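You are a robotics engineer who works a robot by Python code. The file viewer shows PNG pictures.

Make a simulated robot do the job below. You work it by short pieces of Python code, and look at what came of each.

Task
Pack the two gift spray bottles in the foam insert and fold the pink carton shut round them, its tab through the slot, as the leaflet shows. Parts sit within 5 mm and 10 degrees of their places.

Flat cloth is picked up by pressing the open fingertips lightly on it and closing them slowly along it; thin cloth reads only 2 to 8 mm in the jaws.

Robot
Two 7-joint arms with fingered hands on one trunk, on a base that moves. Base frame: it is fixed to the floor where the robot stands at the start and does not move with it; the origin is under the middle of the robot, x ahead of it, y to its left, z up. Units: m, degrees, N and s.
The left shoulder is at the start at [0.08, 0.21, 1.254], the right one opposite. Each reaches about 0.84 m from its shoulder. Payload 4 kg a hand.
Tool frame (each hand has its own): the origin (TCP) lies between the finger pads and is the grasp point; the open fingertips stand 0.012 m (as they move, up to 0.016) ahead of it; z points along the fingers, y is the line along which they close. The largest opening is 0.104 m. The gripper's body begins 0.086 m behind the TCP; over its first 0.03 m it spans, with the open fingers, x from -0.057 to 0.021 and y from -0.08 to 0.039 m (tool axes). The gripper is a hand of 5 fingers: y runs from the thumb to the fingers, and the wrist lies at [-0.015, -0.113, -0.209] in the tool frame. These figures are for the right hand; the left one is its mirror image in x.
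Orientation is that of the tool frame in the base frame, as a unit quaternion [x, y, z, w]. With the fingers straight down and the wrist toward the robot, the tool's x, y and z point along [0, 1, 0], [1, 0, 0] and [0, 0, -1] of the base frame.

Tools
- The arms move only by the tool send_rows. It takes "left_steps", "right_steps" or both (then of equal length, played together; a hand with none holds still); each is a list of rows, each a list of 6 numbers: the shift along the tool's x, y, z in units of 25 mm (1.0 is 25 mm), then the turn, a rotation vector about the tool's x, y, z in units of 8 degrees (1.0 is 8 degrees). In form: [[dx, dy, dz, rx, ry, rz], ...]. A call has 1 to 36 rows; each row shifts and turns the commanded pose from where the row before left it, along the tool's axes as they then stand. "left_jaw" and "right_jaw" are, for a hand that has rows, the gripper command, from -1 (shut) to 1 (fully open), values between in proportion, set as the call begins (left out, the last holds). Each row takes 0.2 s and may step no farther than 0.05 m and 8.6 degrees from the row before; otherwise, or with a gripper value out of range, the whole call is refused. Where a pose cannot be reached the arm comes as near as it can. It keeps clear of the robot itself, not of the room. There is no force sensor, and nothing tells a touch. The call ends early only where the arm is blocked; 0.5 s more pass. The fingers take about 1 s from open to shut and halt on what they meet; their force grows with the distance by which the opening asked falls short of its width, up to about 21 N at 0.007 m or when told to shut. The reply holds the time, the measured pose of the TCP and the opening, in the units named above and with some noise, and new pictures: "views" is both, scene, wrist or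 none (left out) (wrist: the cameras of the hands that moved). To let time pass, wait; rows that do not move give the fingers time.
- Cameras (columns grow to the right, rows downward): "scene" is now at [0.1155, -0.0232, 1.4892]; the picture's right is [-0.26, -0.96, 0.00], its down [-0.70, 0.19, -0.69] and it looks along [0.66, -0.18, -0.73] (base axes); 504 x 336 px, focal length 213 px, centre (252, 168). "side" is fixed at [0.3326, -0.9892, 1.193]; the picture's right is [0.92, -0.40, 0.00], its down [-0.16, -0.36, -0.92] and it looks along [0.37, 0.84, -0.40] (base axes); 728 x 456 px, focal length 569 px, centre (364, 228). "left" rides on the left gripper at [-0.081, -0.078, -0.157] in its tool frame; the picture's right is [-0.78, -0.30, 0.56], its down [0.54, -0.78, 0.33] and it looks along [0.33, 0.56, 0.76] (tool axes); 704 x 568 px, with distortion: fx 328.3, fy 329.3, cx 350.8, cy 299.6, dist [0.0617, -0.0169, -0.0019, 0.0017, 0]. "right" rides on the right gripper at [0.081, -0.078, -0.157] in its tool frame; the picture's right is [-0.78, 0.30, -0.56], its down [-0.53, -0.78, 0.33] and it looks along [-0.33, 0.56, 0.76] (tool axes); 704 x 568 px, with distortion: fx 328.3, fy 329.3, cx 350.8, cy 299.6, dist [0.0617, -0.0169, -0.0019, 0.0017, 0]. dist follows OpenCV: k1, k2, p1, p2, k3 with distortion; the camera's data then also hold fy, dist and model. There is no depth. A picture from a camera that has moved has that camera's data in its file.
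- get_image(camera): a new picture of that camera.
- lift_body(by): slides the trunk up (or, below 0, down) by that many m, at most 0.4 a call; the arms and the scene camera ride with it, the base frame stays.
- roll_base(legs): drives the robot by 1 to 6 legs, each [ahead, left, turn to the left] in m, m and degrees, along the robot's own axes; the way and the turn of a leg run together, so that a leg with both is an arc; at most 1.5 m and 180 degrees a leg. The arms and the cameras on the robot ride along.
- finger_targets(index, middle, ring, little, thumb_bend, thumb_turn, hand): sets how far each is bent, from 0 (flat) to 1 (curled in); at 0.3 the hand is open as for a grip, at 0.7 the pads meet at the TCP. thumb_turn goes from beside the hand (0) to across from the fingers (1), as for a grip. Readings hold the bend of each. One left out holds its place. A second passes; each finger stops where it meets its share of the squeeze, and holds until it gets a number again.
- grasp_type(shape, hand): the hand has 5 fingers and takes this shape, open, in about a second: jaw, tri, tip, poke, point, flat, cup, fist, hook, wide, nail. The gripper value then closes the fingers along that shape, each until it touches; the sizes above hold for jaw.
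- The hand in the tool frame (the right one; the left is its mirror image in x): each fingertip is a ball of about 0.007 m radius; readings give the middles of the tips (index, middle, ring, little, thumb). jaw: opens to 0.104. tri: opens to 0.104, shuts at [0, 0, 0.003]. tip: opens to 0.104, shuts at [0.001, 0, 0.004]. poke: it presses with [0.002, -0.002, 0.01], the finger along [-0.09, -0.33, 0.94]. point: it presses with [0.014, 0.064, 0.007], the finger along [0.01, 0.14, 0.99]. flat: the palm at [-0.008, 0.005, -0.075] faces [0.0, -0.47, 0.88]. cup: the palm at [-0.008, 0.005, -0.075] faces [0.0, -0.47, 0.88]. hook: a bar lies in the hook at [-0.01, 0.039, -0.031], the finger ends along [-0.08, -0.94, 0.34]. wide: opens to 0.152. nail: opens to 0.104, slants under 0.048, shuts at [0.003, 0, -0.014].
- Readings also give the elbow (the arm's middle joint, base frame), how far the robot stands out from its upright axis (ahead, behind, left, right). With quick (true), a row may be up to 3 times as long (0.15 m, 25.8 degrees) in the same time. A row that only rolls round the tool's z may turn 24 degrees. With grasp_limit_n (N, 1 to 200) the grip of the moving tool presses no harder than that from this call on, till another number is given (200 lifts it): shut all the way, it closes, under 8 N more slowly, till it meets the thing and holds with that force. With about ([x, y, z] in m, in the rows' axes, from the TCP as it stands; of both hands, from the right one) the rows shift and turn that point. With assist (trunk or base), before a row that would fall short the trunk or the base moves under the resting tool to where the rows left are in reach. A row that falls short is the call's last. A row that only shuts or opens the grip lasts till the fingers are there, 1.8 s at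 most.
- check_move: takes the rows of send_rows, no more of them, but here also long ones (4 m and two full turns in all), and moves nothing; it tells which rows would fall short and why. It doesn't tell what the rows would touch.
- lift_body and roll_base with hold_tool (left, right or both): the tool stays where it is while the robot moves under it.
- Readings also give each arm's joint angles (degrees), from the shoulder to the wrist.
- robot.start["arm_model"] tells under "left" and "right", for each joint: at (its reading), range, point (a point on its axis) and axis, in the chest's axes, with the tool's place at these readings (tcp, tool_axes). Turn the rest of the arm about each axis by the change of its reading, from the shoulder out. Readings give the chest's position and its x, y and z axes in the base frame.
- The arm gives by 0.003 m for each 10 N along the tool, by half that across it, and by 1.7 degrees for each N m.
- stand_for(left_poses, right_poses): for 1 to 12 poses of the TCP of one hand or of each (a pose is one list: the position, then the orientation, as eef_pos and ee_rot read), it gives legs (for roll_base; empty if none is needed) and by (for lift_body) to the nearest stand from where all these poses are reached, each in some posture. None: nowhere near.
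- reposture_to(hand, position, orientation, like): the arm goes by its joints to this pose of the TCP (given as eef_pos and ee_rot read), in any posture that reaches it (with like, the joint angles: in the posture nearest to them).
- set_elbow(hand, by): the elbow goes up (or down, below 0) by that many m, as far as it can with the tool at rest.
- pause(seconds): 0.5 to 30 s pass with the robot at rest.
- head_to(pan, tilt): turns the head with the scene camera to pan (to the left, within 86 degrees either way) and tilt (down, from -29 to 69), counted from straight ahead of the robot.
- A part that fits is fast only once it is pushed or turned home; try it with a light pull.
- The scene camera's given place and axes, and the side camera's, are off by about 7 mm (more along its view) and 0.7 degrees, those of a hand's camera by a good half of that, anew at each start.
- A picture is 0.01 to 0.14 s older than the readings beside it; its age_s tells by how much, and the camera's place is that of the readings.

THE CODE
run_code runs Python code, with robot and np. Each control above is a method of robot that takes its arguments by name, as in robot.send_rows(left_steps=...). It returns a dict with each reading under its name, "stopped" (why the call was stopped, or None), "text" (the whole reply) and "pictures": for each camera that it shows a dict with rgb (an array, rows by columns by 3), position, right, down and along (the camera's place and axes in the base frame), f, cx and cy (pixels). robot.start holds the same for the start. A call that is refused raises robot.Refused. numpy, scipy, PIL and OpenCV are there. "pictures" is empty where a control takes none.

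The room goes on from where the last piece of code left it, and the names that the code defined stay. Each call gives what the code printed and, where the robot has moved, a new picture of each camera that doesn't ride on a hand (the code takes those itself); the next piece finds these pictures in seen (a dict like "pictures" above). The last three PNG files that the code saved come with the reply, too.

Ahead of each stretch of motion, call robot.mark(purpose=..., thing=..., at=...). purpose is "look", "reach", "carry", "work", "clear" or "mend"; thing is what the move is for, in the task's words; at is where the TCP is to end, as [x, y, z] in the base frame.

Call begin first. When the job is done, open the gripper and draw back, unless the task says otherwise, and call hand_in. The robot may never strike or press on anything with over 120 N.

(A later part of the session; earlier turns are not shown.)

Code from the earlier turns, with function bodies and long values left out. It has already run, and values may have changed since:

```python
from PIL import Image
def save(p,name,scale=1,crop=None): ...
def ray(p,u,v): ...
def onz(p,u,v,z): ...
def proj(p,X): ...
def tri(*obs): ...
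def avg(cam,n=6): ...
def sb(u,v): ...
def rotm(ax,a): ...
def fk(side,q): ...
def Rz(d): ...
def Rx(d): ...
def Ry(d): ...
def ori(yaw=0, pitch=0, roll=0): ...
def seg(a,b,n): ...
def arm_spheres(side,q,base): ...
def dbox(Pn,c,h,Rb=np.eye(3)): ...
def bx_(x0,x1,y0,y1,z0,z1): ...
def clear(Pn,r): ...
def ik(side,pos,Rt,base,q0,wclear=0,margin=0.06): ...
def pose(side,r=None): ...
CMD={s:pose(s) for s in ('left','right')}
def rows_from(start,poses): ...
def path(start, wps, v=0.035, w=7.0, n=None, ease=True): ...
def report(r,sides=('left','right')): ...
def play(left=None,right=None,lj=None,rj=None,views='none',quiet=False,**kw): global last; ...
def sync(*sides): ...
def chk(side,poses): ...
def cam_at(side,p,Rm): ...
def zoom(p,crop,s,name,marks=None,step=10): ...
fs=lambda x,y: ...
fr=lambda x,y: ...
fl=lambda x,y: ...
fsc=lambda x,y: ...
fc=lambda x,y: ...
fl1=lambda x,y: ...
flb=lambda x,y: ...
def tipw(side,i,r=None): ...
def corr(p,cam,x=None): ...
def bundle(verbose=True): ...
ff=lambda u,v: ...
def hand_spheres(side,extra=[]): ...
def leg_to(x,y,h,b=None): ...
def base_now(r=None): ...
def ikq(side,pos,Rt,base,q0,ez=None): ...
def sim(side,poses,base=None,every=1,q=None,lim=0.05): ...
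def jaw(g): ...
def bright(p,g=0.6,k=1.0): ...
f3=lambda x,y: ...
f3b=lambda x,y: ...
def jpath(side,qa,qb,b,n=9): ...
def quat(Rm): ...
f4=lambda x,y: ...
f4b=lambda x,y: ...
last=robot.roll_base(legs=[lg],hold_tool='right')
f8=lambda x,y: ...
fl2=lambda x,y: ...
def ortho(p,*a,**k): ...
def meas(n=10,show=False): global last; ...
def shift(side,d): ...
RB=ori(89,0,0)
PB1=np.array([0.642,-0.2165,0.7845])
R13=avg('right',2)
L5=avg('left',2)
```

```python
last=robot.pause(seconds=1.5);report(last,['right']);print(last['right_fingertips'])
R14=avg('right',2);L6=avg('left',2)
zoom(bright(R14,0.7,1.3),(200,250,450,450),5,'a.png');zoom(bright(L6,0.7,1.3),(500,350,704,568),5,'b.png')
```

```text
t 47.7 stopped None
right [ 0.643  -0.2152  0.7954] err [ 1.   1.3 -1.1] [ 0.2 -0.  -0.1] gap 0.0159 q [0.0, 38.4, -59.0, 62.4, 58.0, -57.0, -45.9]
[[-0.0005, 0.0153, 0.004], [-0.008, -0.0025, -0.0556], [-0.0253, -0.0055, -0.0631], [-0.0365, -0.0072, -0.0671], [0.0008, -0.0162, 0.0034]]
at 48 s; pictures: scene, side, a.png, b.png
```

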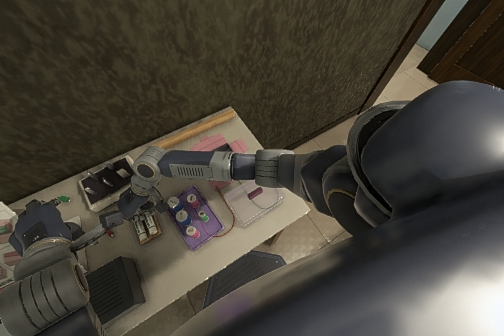

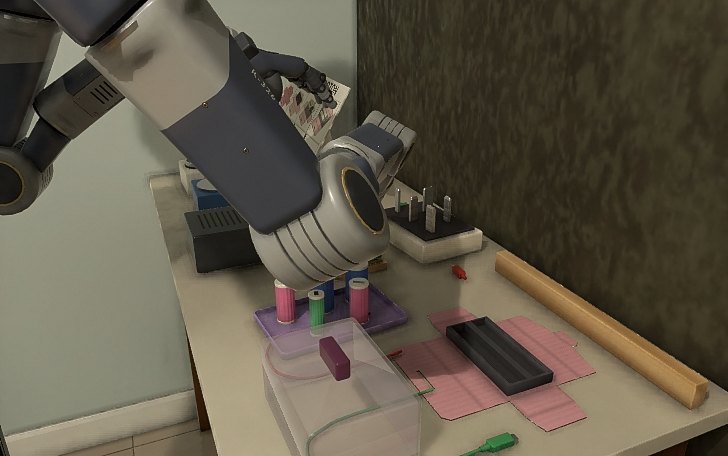

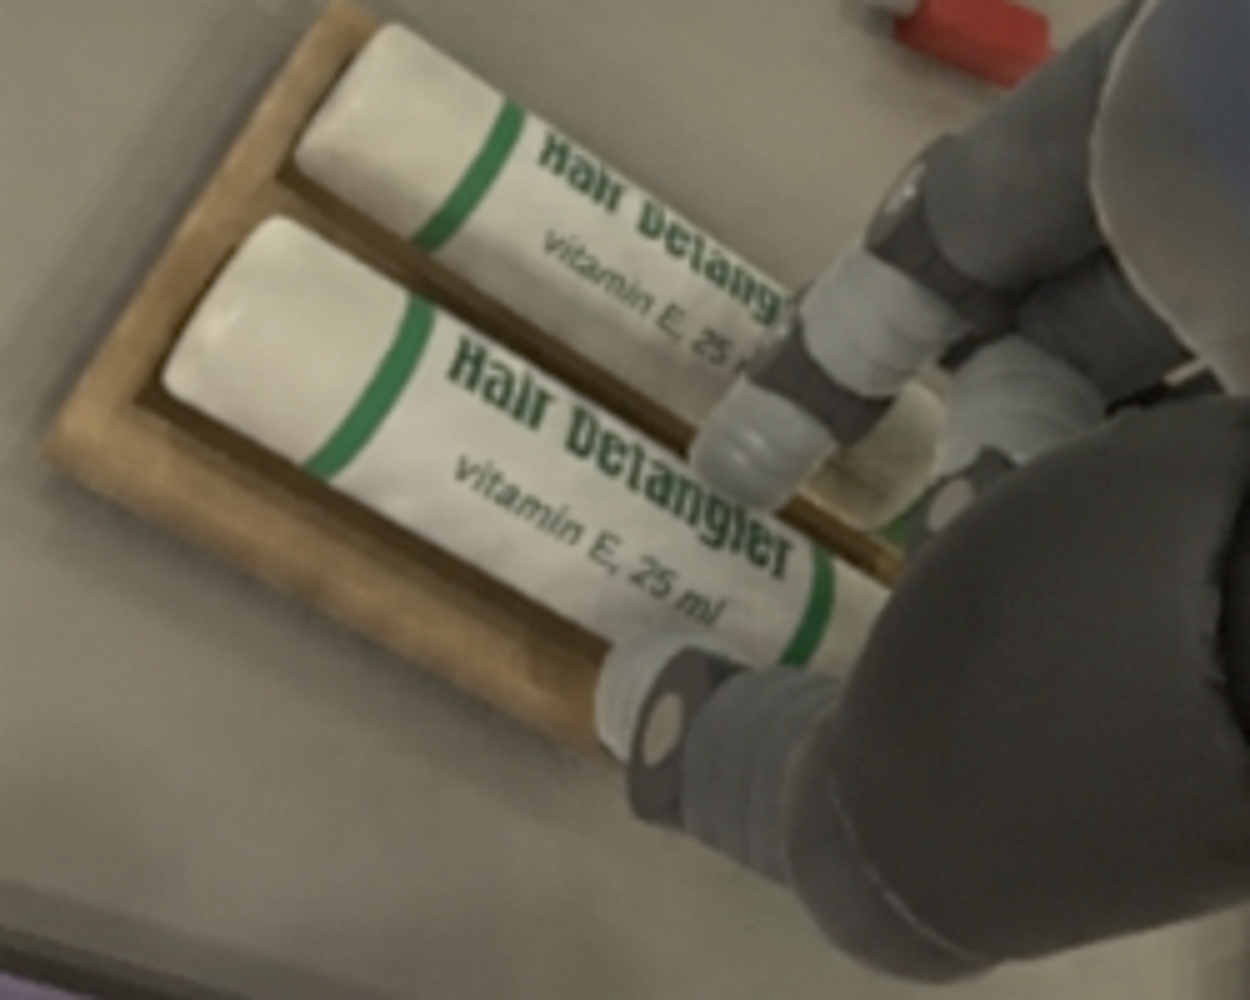

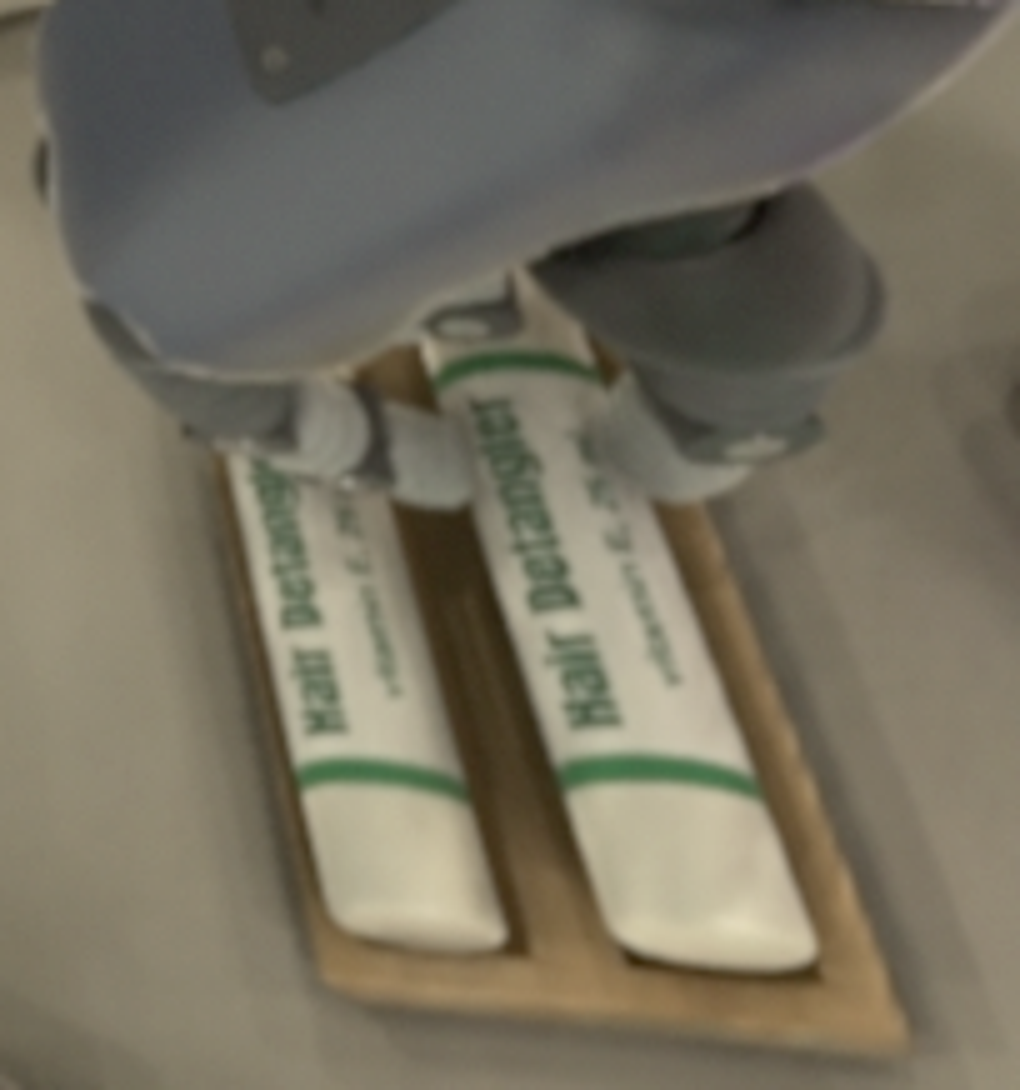

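```python
RF=ori(-0.7,0,0);PF=np.array([0.7446,-0.5068,0.7875])
pl=path(CMD['right'],[([0.645,-0.218,0.82],RB),([0.69,-0.26,0.84],ori(70,0,0)),([0.733,-0.37,0.835],ori(32,0,0)),(PF+[0,0.01,0.028],ori(2,0,0)),(PF+[0,0,0.016],RF)],v=0.03,w=6.5)
sim('right',pl,None,4,lim=0.03)
play(right=pl)
R15=avg('right',3);S7=avg('side',3);c=corr(R15,'right')
a=ortho(bright(c,0.7,1.3),0.68,0.79,-0.62,-0.41,0.7765,0.0002,grid=0.01)
b_=ortho(bright(c,0.7,1.3),0.68,0.79,-0.62,-0.41,0.7915,0.0002,grid=0.01)
Image.fromarray(np.vstack([a,b_])).save('a.png')
c=corr(S7,'side')
a=ortho(bright(c,0.7,1.3),0.68,0.79,-0.62,-0.41,0.7765,0.0002,grid=0.01)
b_=ortho(bright(c,0.7,1.3),0.68,0.79,-0.62,-0.41,0.7915,0.0002,grid=0.01)
Image.fromarray(np.vstack([a,b_])).save('b.png')
```

```text
0 [ 0.6434 -0.2171  0.8128] [  1.  39. -59.  64.  58. -59. -44.] elb [ 0.48 -0.57  1.02] 0.0 0.0 {'spools': 0.02}
4 [ 0.6953 -0.2685  0.8399] [  9.  37. -56.  73.  44. -60. -24.] elb [ 0.46 -0.6   1.01] 0.0 0.0 {}
8 [ 0.7256 -0.3369  0.8371] [ 17.  29. -53.  80.  26. -61.  -4.] elb [ 0.42 -0.61  0.99] 0.0 0.0 {}
12 [ 0.7407 -0.4311  0.8298] [ 26.  21. -49.  86.  10. -63.   9.] elb [ 0.38 -0.61  0.97] 0.0 0.0 {}
16 [ 0.7446 -0.5068  0.8035] [ 31.  15. -45.  85.  -1. -61.  19.] elb [ 0.35 -0.61  0.96] 0.0 0.0 {}
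t 51.5 stopped None
right [ 0.744  -0.5067  0.8027] err [-0.6  0.1 -0.8] [ 0.1 -0.4  0.1] gap 0.0159 q [32.8, 14.8, -46.8, 86.0, -1.0, -60.4, 19.5]
at 51 s; pictures: scene, side, a.png, b.png
```

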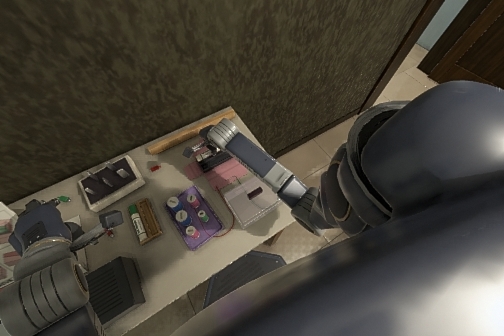

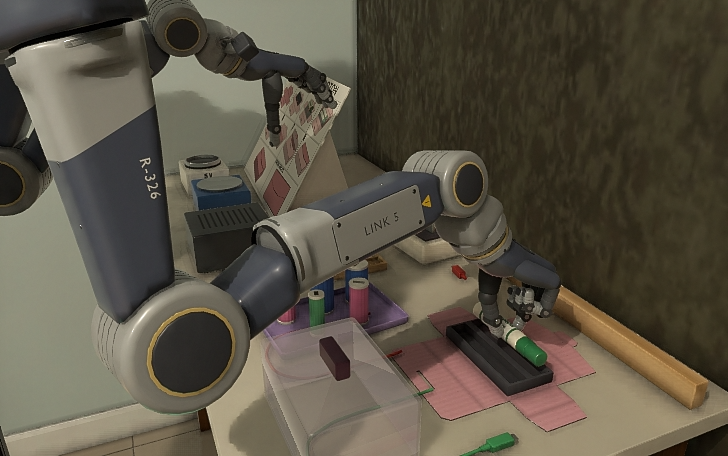

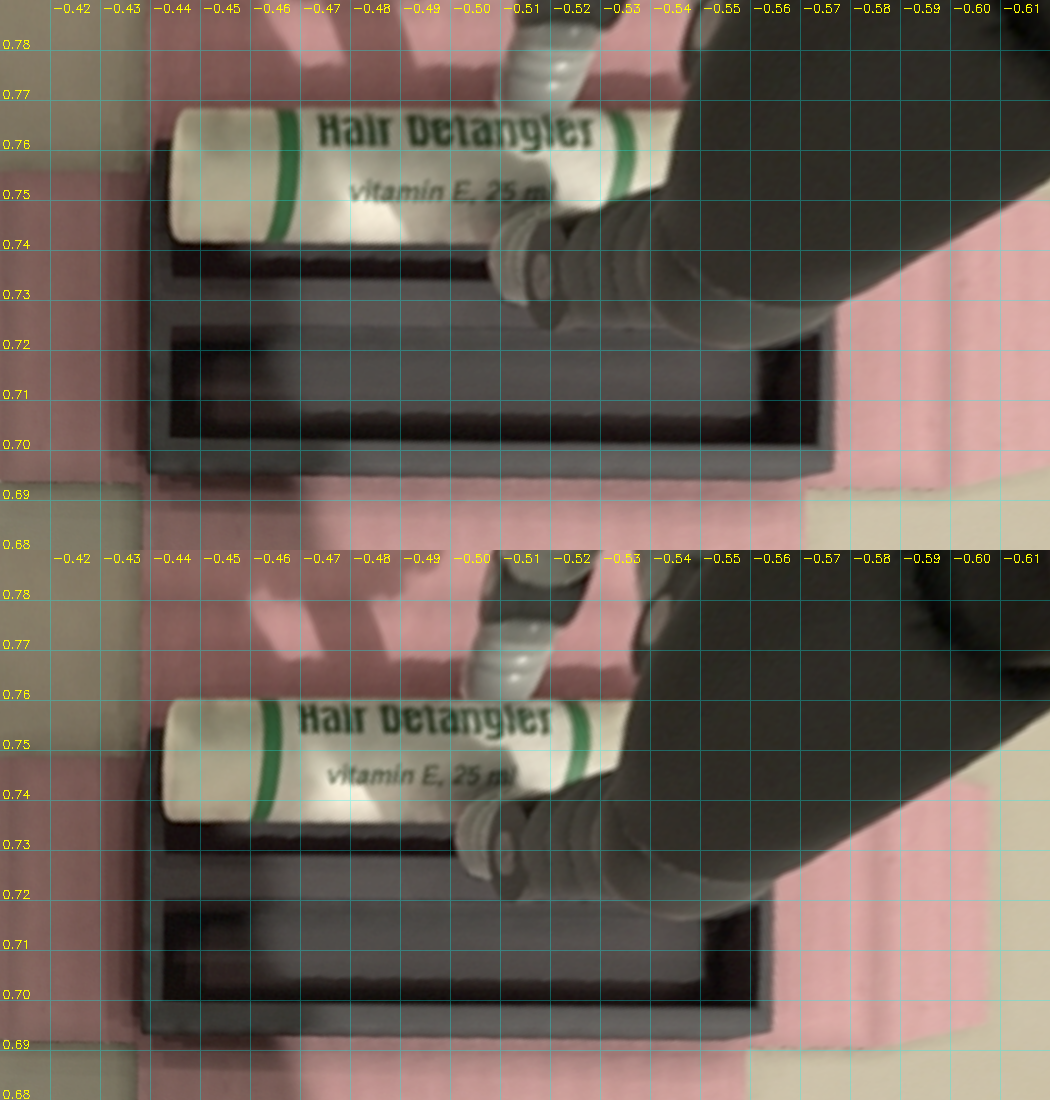

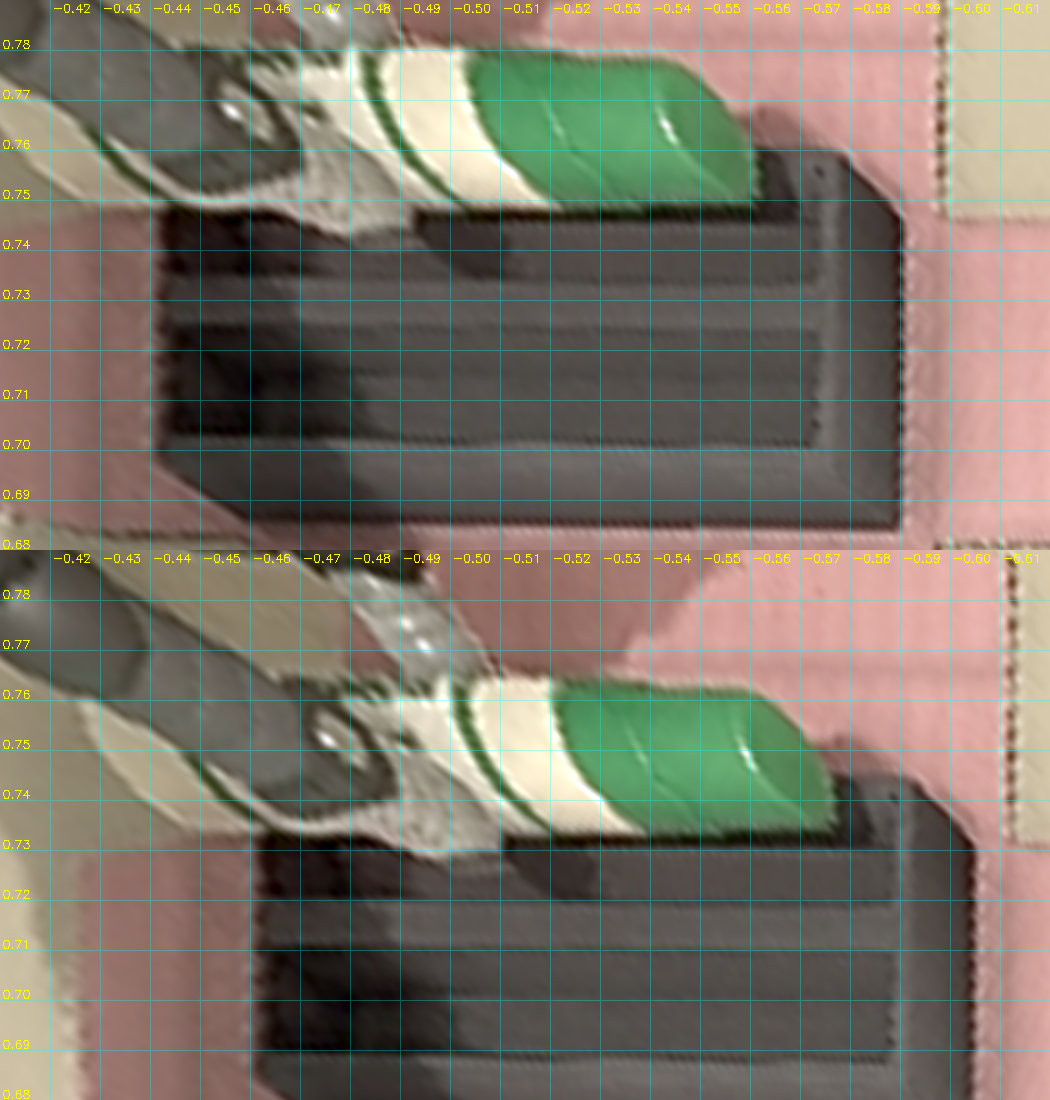

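```python
RF=ori(-1.2,0,0);PF=np.array([0.7426,-0.5094,0.7865])
robot.mark(purpose='carry',thing='gift spray bottle',at=list(map(float,PF)))
play(right=[(PF+[0,0,0.014],RF),(PF+[0,0,0.009],RF),(PF+[0,0,0.004],RF),(PF+[0,0,0.001],RF),(PF,RF)])
print(last['right_fingertips'])
R16=avg('right',3);S8=avg('side',3)
def two(p,cam,z,name=None,box=(0.68,0.79,-0.62,-0.41)):
    return ortho(bright(corr(p,cam),0.7,1.3),*box,z,0.0002,grid=0.01)
Image.fromarray(np.vstack([two(R16,'right',0.7765),two(S8,'side',0.7765)])).save('a.png')
zoom(bright(S8,0.7,1.3),(430,280,600,420),7,'b.png')
```

```text
t 52.5 stopped None
right [ 0.7443 -0.5099  0.7885] err [ 1.7 -0.5  2. ] [-0.1 -0.6  0.1] gap 0.0162 q [33.0, 13.9, -46.5, 84.0, -1.8, -57.8, 19.6]
[[-0.0005, 0.0153, 0.004], [-0.008, -0.0025, -0.0556], [-0.0253, -0.0055, -0.0631], [-0.0365, -0.0072, -0.0671], [0.0008, -0.0162, 0.0034]]
at 53 s; pictures: scene, side, a.png, b.png
```

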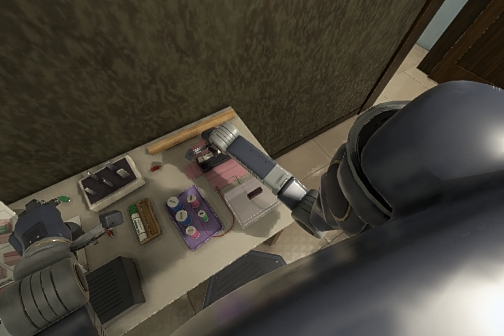

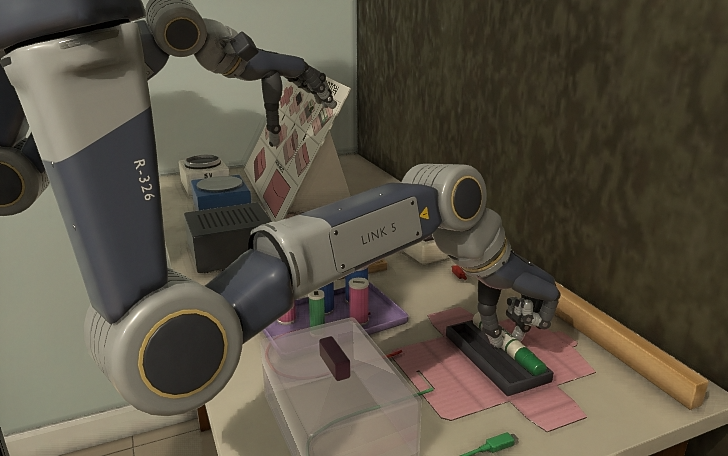

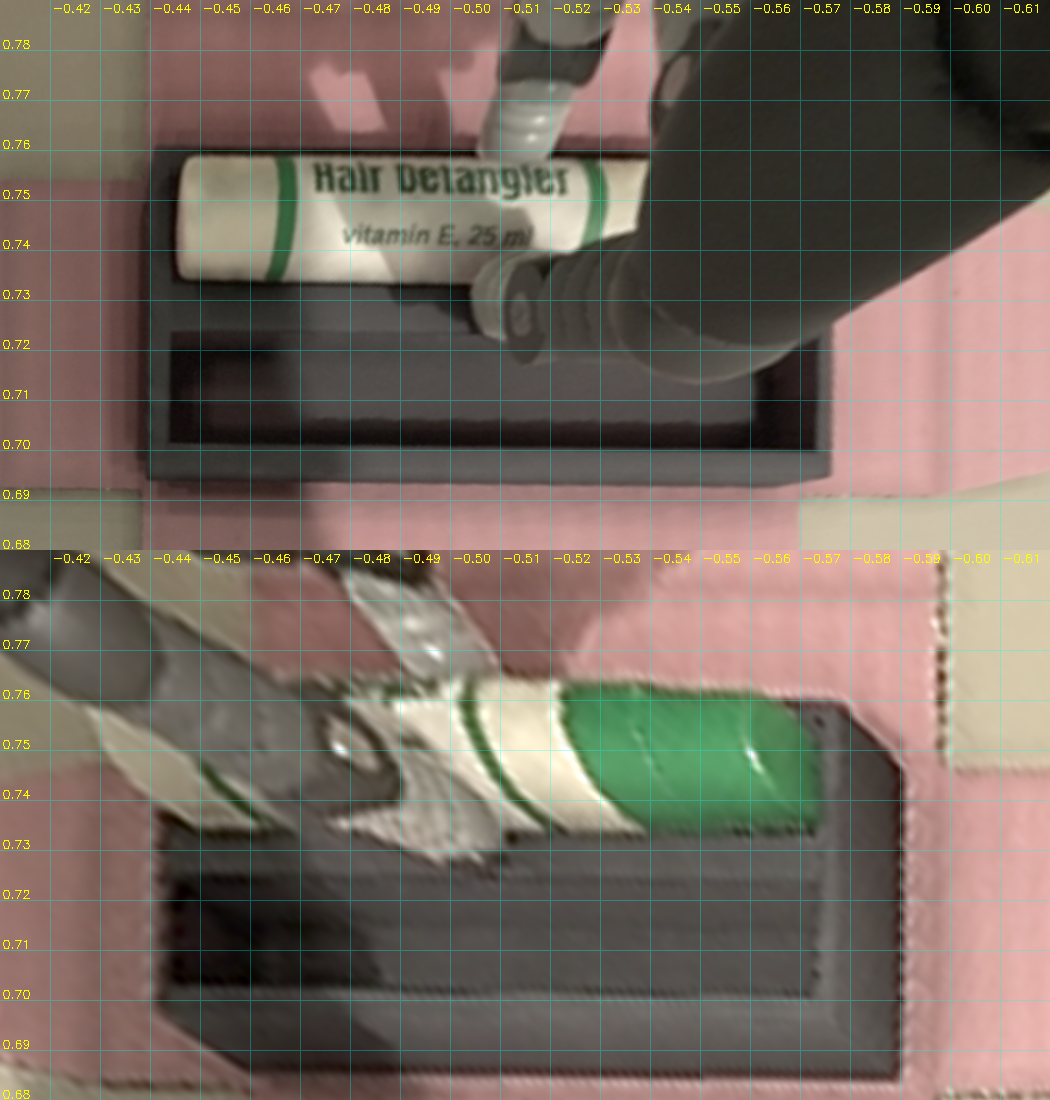

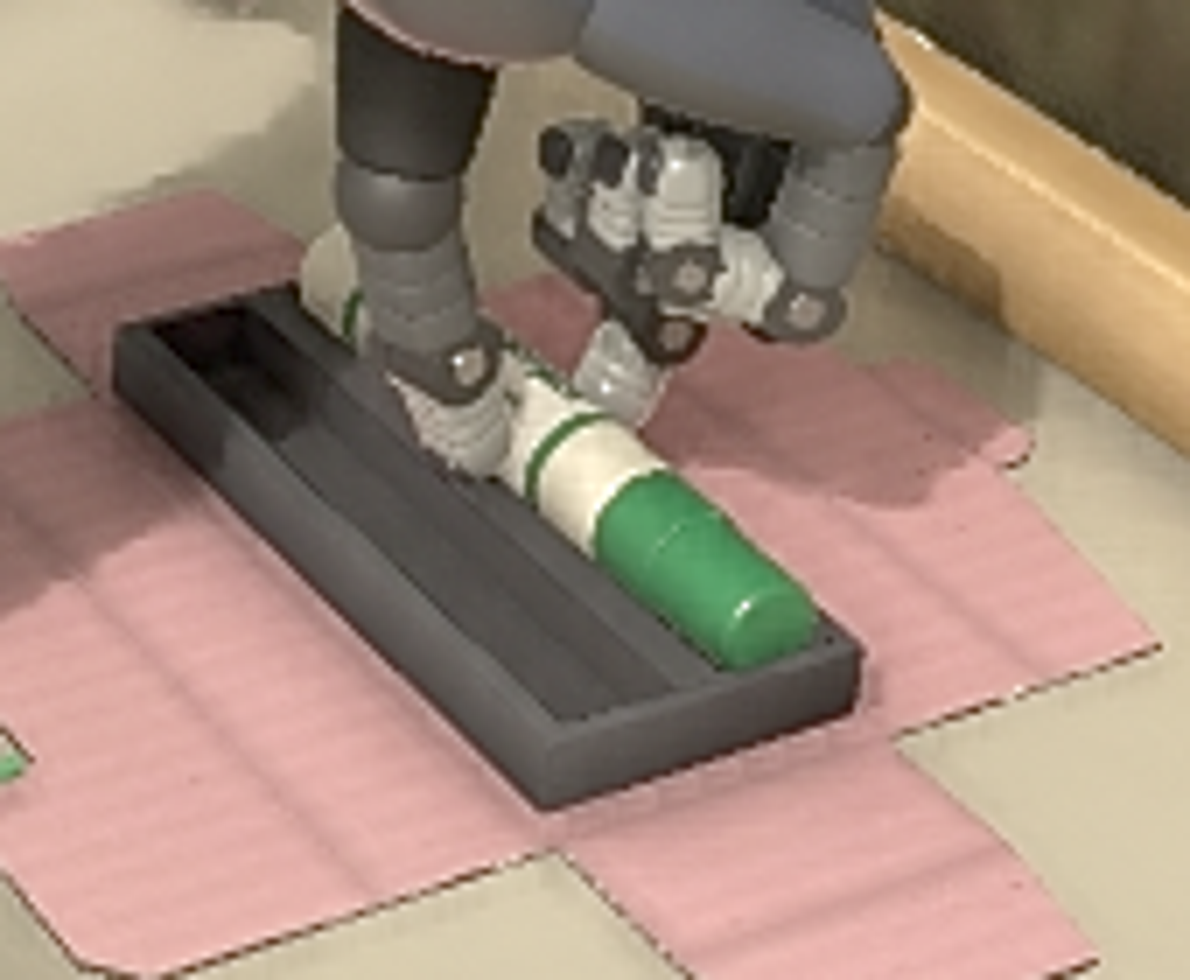

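```python
robot.mark(purpose='clear',thing='gift spray bottle',at=[0.74,-0.50,0.83])
play(right=[(PF+[0,0,0.0015],RF)],rj=jaw(0.026),quiet=True)
play(right=path(CMD['right'],[(PF+[0,0,0.012],RF)],n=1),quiet=True)
PB2=np.array([0.643,-0.1812,0.7845])
robot.mark(purpose='reach',thing='gift spray bottle',at=list(map(float,PB2)))
pl=path(CMD['right'],[(PF+[-0.003,0.015,0.04],ori(4,0,0)),([0.725,-0.36,0.84],ori(35,0,0)),([0.675,-0.235,0.835],ori(75,0,0)),(PB2+[0,0,0.02],RB)],v=0.04,w=7.8)
sim('right',pl,None,4,lim=0.03)
play(right=pl)
R17=avg('right',3);L7=avg('left',3);S9=avg('side',3)
Image.fromarray(np.hstack([two(R17,'right',0.776,box=(0.56,0.72,-0.25,-0.14)),two(L7,'left',0.776,box=(0.56,0.72,-0.25,-0.14))])).save('a.png')
zoom(bright(S9,0.7,1.3),(430,280,600,420),7,'b.png');print(tipw('right',0),tipw('right',4))
```

```text
0 [ 0.7408 -0.5013  0.8183] [ 33.  16. -47.  88.   1. -63.  17.] elb [ 0.35 -0.61  0.96] 0.0 0.0 {}
4 [ 0.7279 -0.3787  0.8398] [ 22.  24. -53.  86.  17. -64.   4.] elb [ 0.4  -0.62  0.98] 0.0 0.0 {}
8 [ 0.6994 -0.2842  0.8383] [ 12.  34. -56.  76.  38. -60. -17.] elb [ 0.45 -0.6   1.  ] 0.0 0.0 {}
12 [ 0.6495 -0.1914  0.8116] [ -5.  42. -57.  60.  57. -56. -40.] elb [ 0.49 -0.55  1.02] 0.0 0.0 {}
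13 [ 0.643  -0.1812  0.8045] [ -8.  42. -57.  57.  59. -56. -43.] elb [ 0.49 -0.55  1.02] 0.0 0.0 {}
t 57.2 stopped None
right [ 0.6435 -0.1807  0.804 ] err [ 0.5  0.5 -0.5] [-0.1 -0.1 -0.1] gap 0.0253 q [-6.9, 42.5, -58.0, 58.0, 58.9, -55.3, -42.1]
[ 0.6443 -0.1598  0.8004] [ 0.6427 -0.2013  0.8011]
at 57 s; pictures: scene, side, a.png, b.png
```

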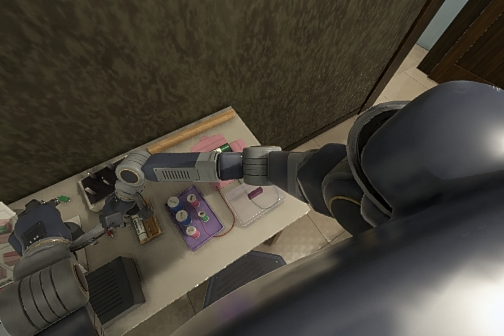

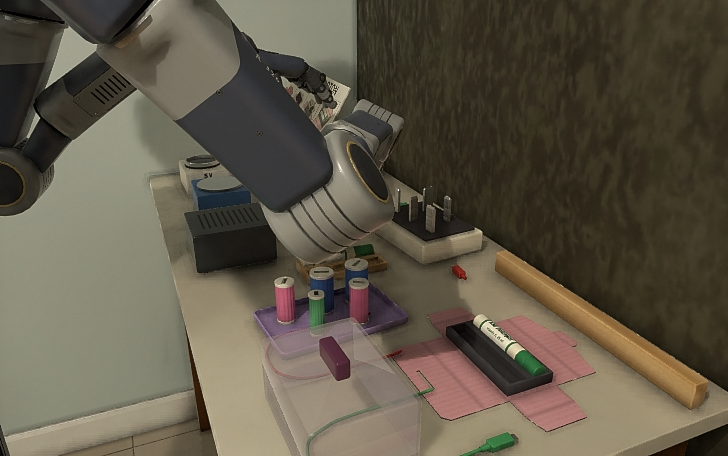

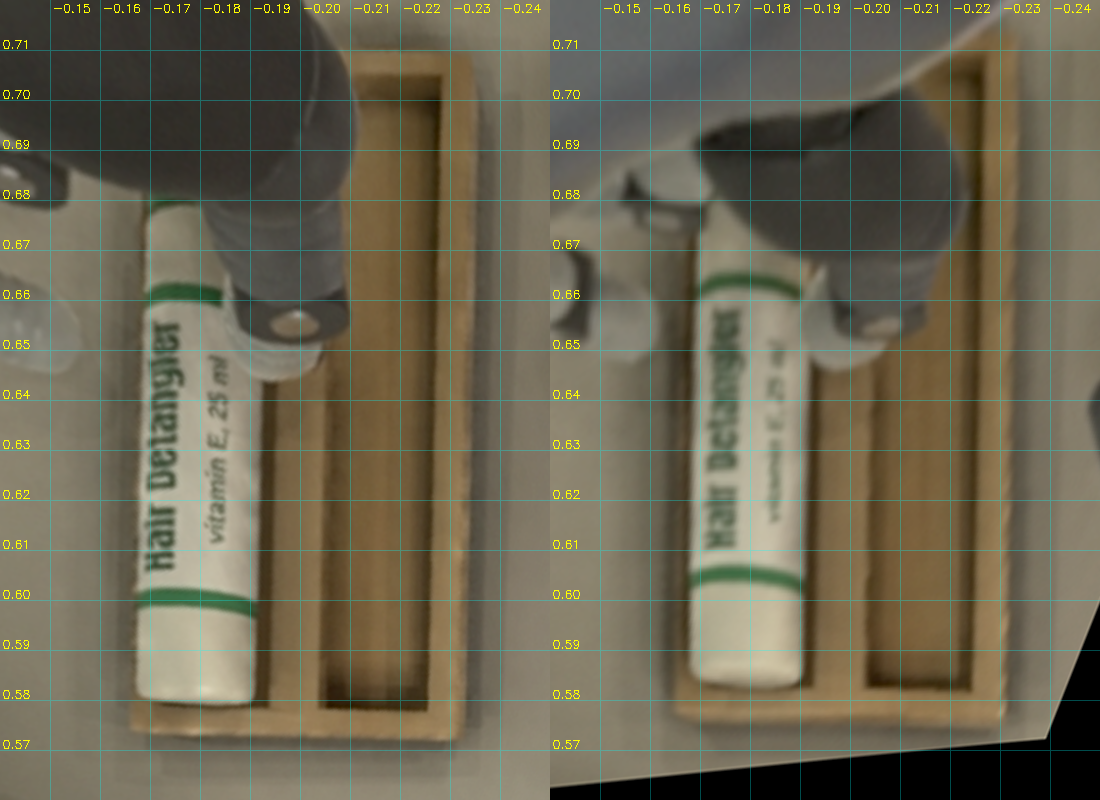

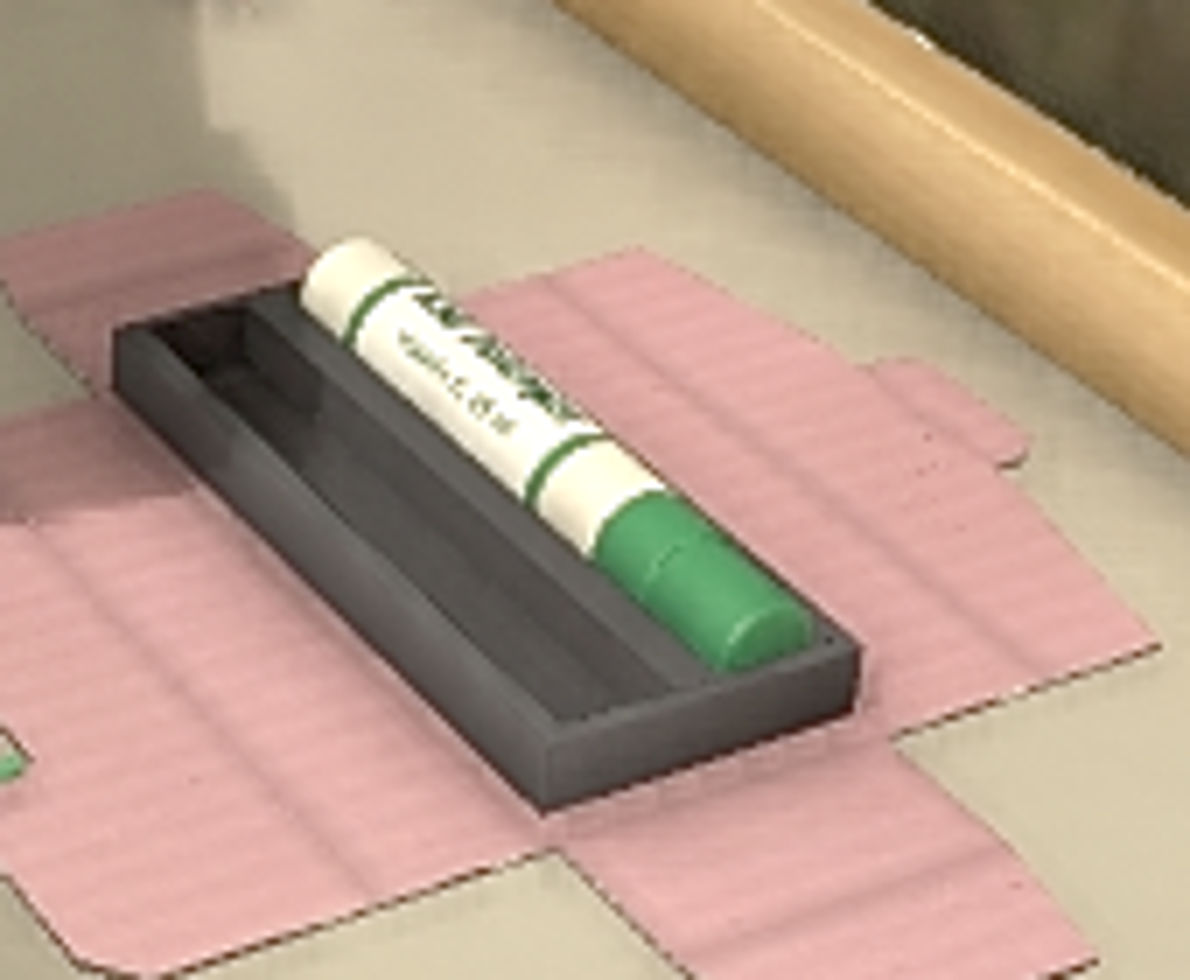

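```python
PB2=np.array([0.643,-0.1808,0.785])
play(right=[(PB2+[0,0,0.012],RB),(PB2+[0,0,0.004],RB),(PB2,RB)],rj=jaw(0.022))
play(right=[CMD['right']],rj=-1,grasp_limit_n=4)
print(last['right_fingertips'])
robot.mark(purpose='carry',thing='gift spray bottle',at=[0.712,-0.509,0.788])
play(right=path(CMD['right'],[(PB2+[0,0,0.016],RB)],n=3))
print(last['right_fingertips'])
R18=avg('right',2);L8=avg('left',2)
zoom(bright(R18,0.7,1.3),(200,250,450,450),5,'a.png');zoom(bright(L8,0.7,1.3),(470,350,704,568),5,'b.png')
```

```text
t 58.3 stopped None
right [ 0.6444 -0.1786  0.7858] err [1.4 2.2 0.8] [ 0.   0.1 -0.1] gap 0.0192 q [-8.4, 41.8, -57.4, 54.3, 59.9, -52.7, -44.8]
t 59.4 stopped None
right [ 0.6444 -0.1788  0.786 ] err [1.4 2.  1. ] [ 0.   0.1 -0.1] gap 0.0141 q [-8.4, 41.9, -57.4, 54.3, 59.9, -52.7, -44.7]
[[0.0015, 0.014, 0.0042], [-0.0074, -0.0042, -0.0518], [-0.0253, -0.0074, -0.0606], [-0.0358, -0.007, -0.0659], [0.0001, -0.0168, 0.0039]]
t 60.5 stopped None
right [ 0.6452 -0.1803  0.7998] err [ 2.2  0.5 -1.2] [ 0.   0.1 -0.1] gap 0.0148 q [-7.4, 42.1, -57.4, 57.2, 58.8, -54.8, -42.8]
[[0.0015, 0.014, 0.0042], [-0.0077, -0.0033, -0.0555], [-0.025, -0.0064, -0.0618], [-0.0364, -0.0063, -0.068], [0.0001, -0.0168, 0.0039]]
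at 60 s; pictures: scene, side, a.png, b.png
```

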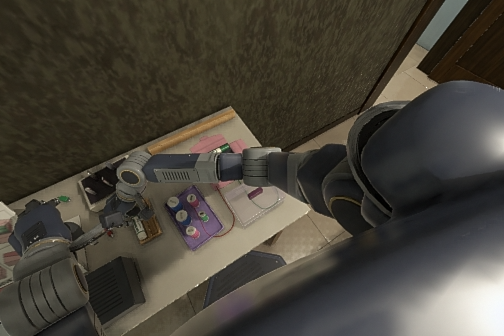

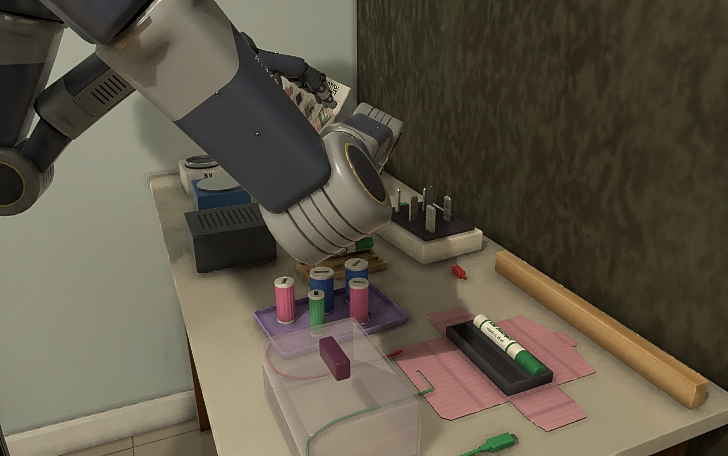

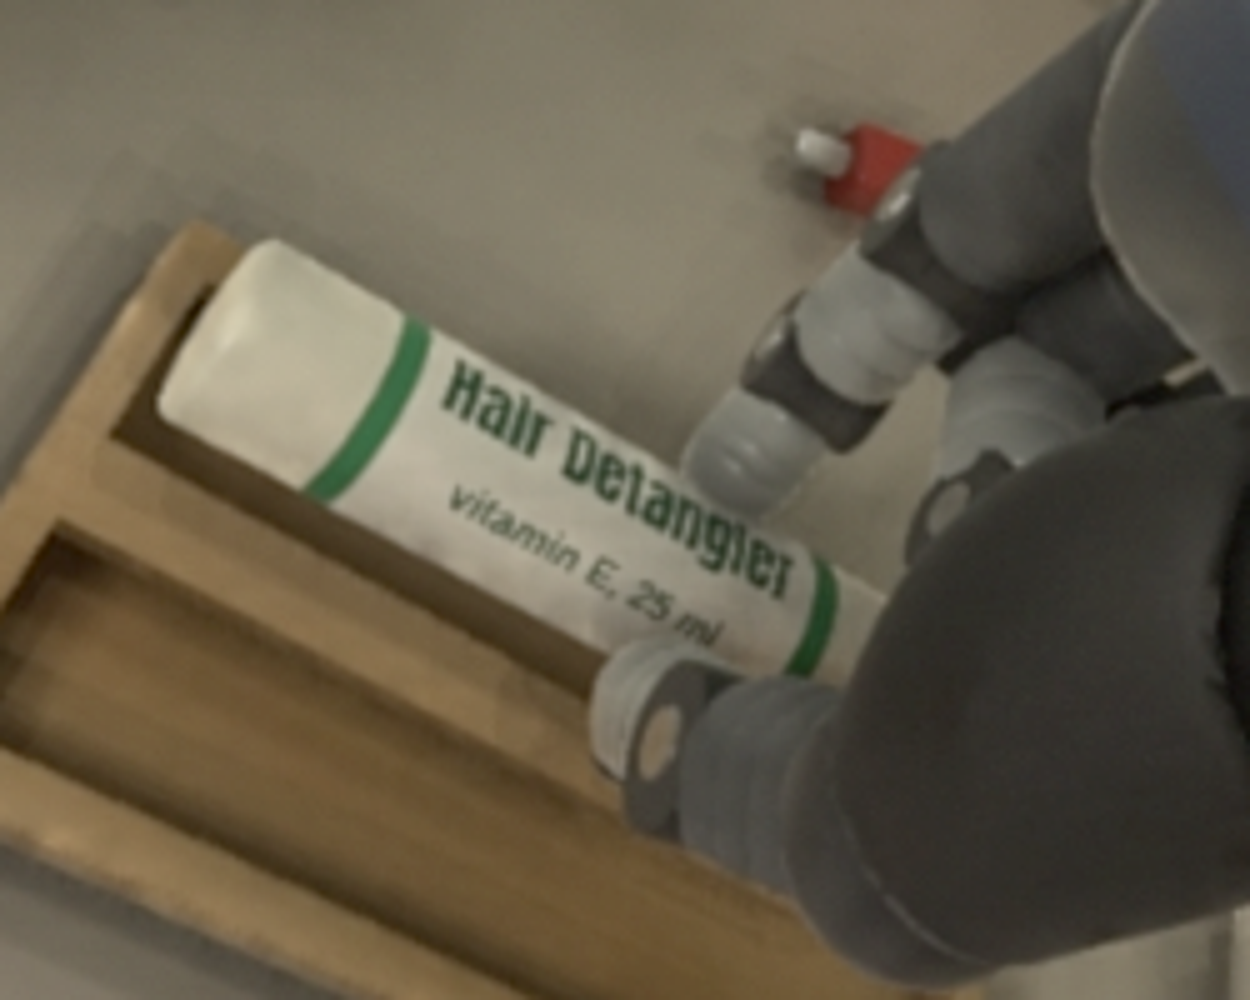

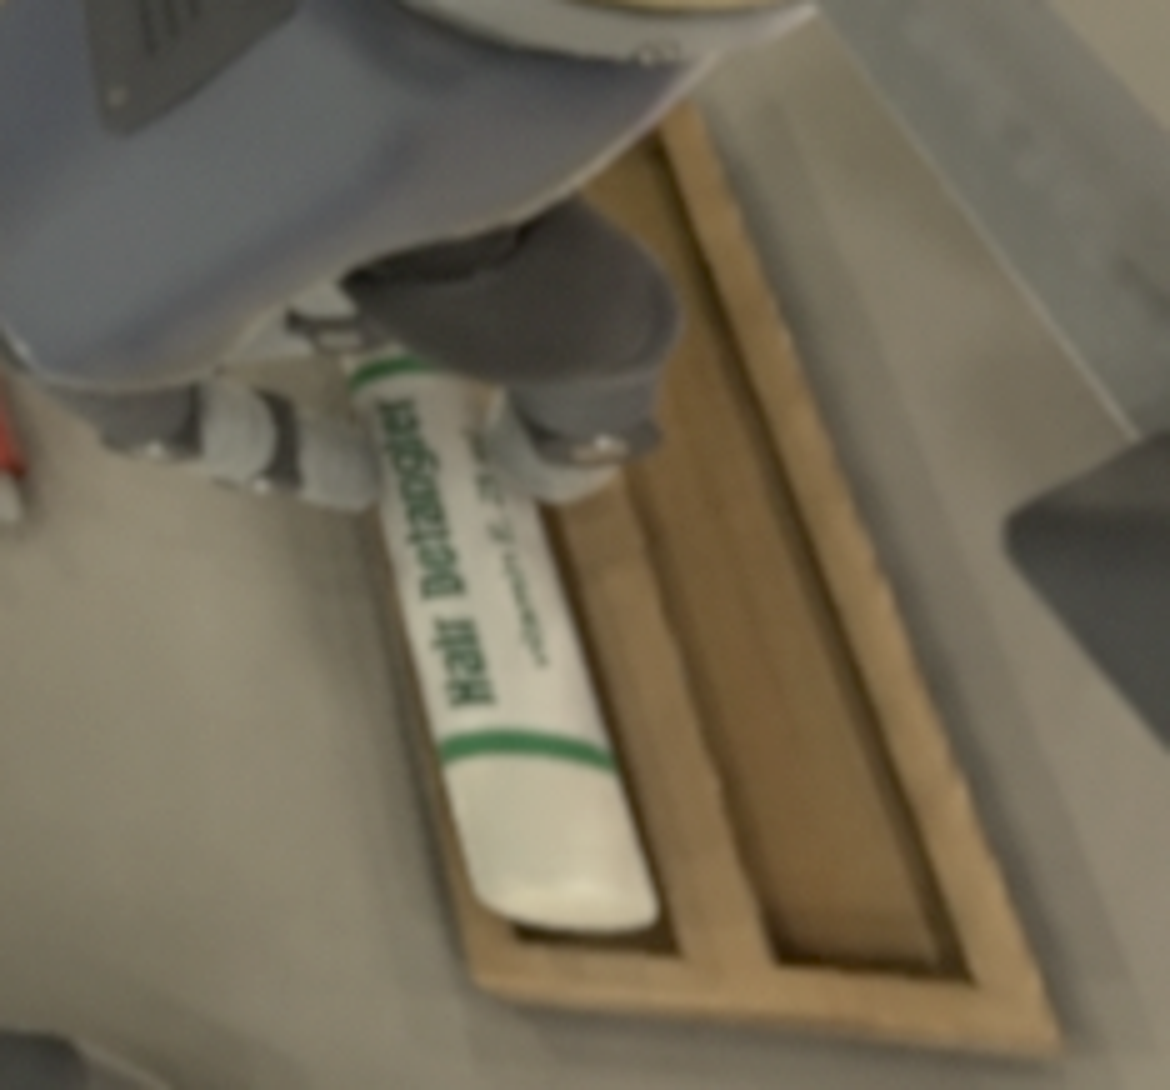

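```python
RF=ori(-1.2,0,0);PF=np.array([0.7112,-0.5094,0.7875])
pl=path(CMD['right'],[([0.646,-0.185,0.82],RB),([0.692,-0.255,0.84],ori(68,0,0)),([0.722,-0.37,0.84],ori(30,0,0)),(PF+[0.002,0.012,0.032],ori(2,0,0)),(PF+[0,0,0.016],RF)],v=0.03,w=6.5)
play(right=pl)
R19=avg('right',3);S10=avg('side',3)
Image.fromarray(np.vstack([two(R19,'right',0.7765),two(R19,'right',0.793)])).save('a.png')
Image.fromarray(np.vstack([two(S10,'side',0.7765),two(S10,'side',0.793)])).save('b.png')
```

```text
t 64.4 stopped None
right [ 0.711  -0.5102  0.8041] err [-0.2 -0.8  0.6] [-0.1 -0.2  0.1] gap 0.0157 q [36.1, 7.0, -45.8, 92.7, -4.2, -61.5, 15.0]
at 64 s; pictures: scene, side, a.png, b.png
```

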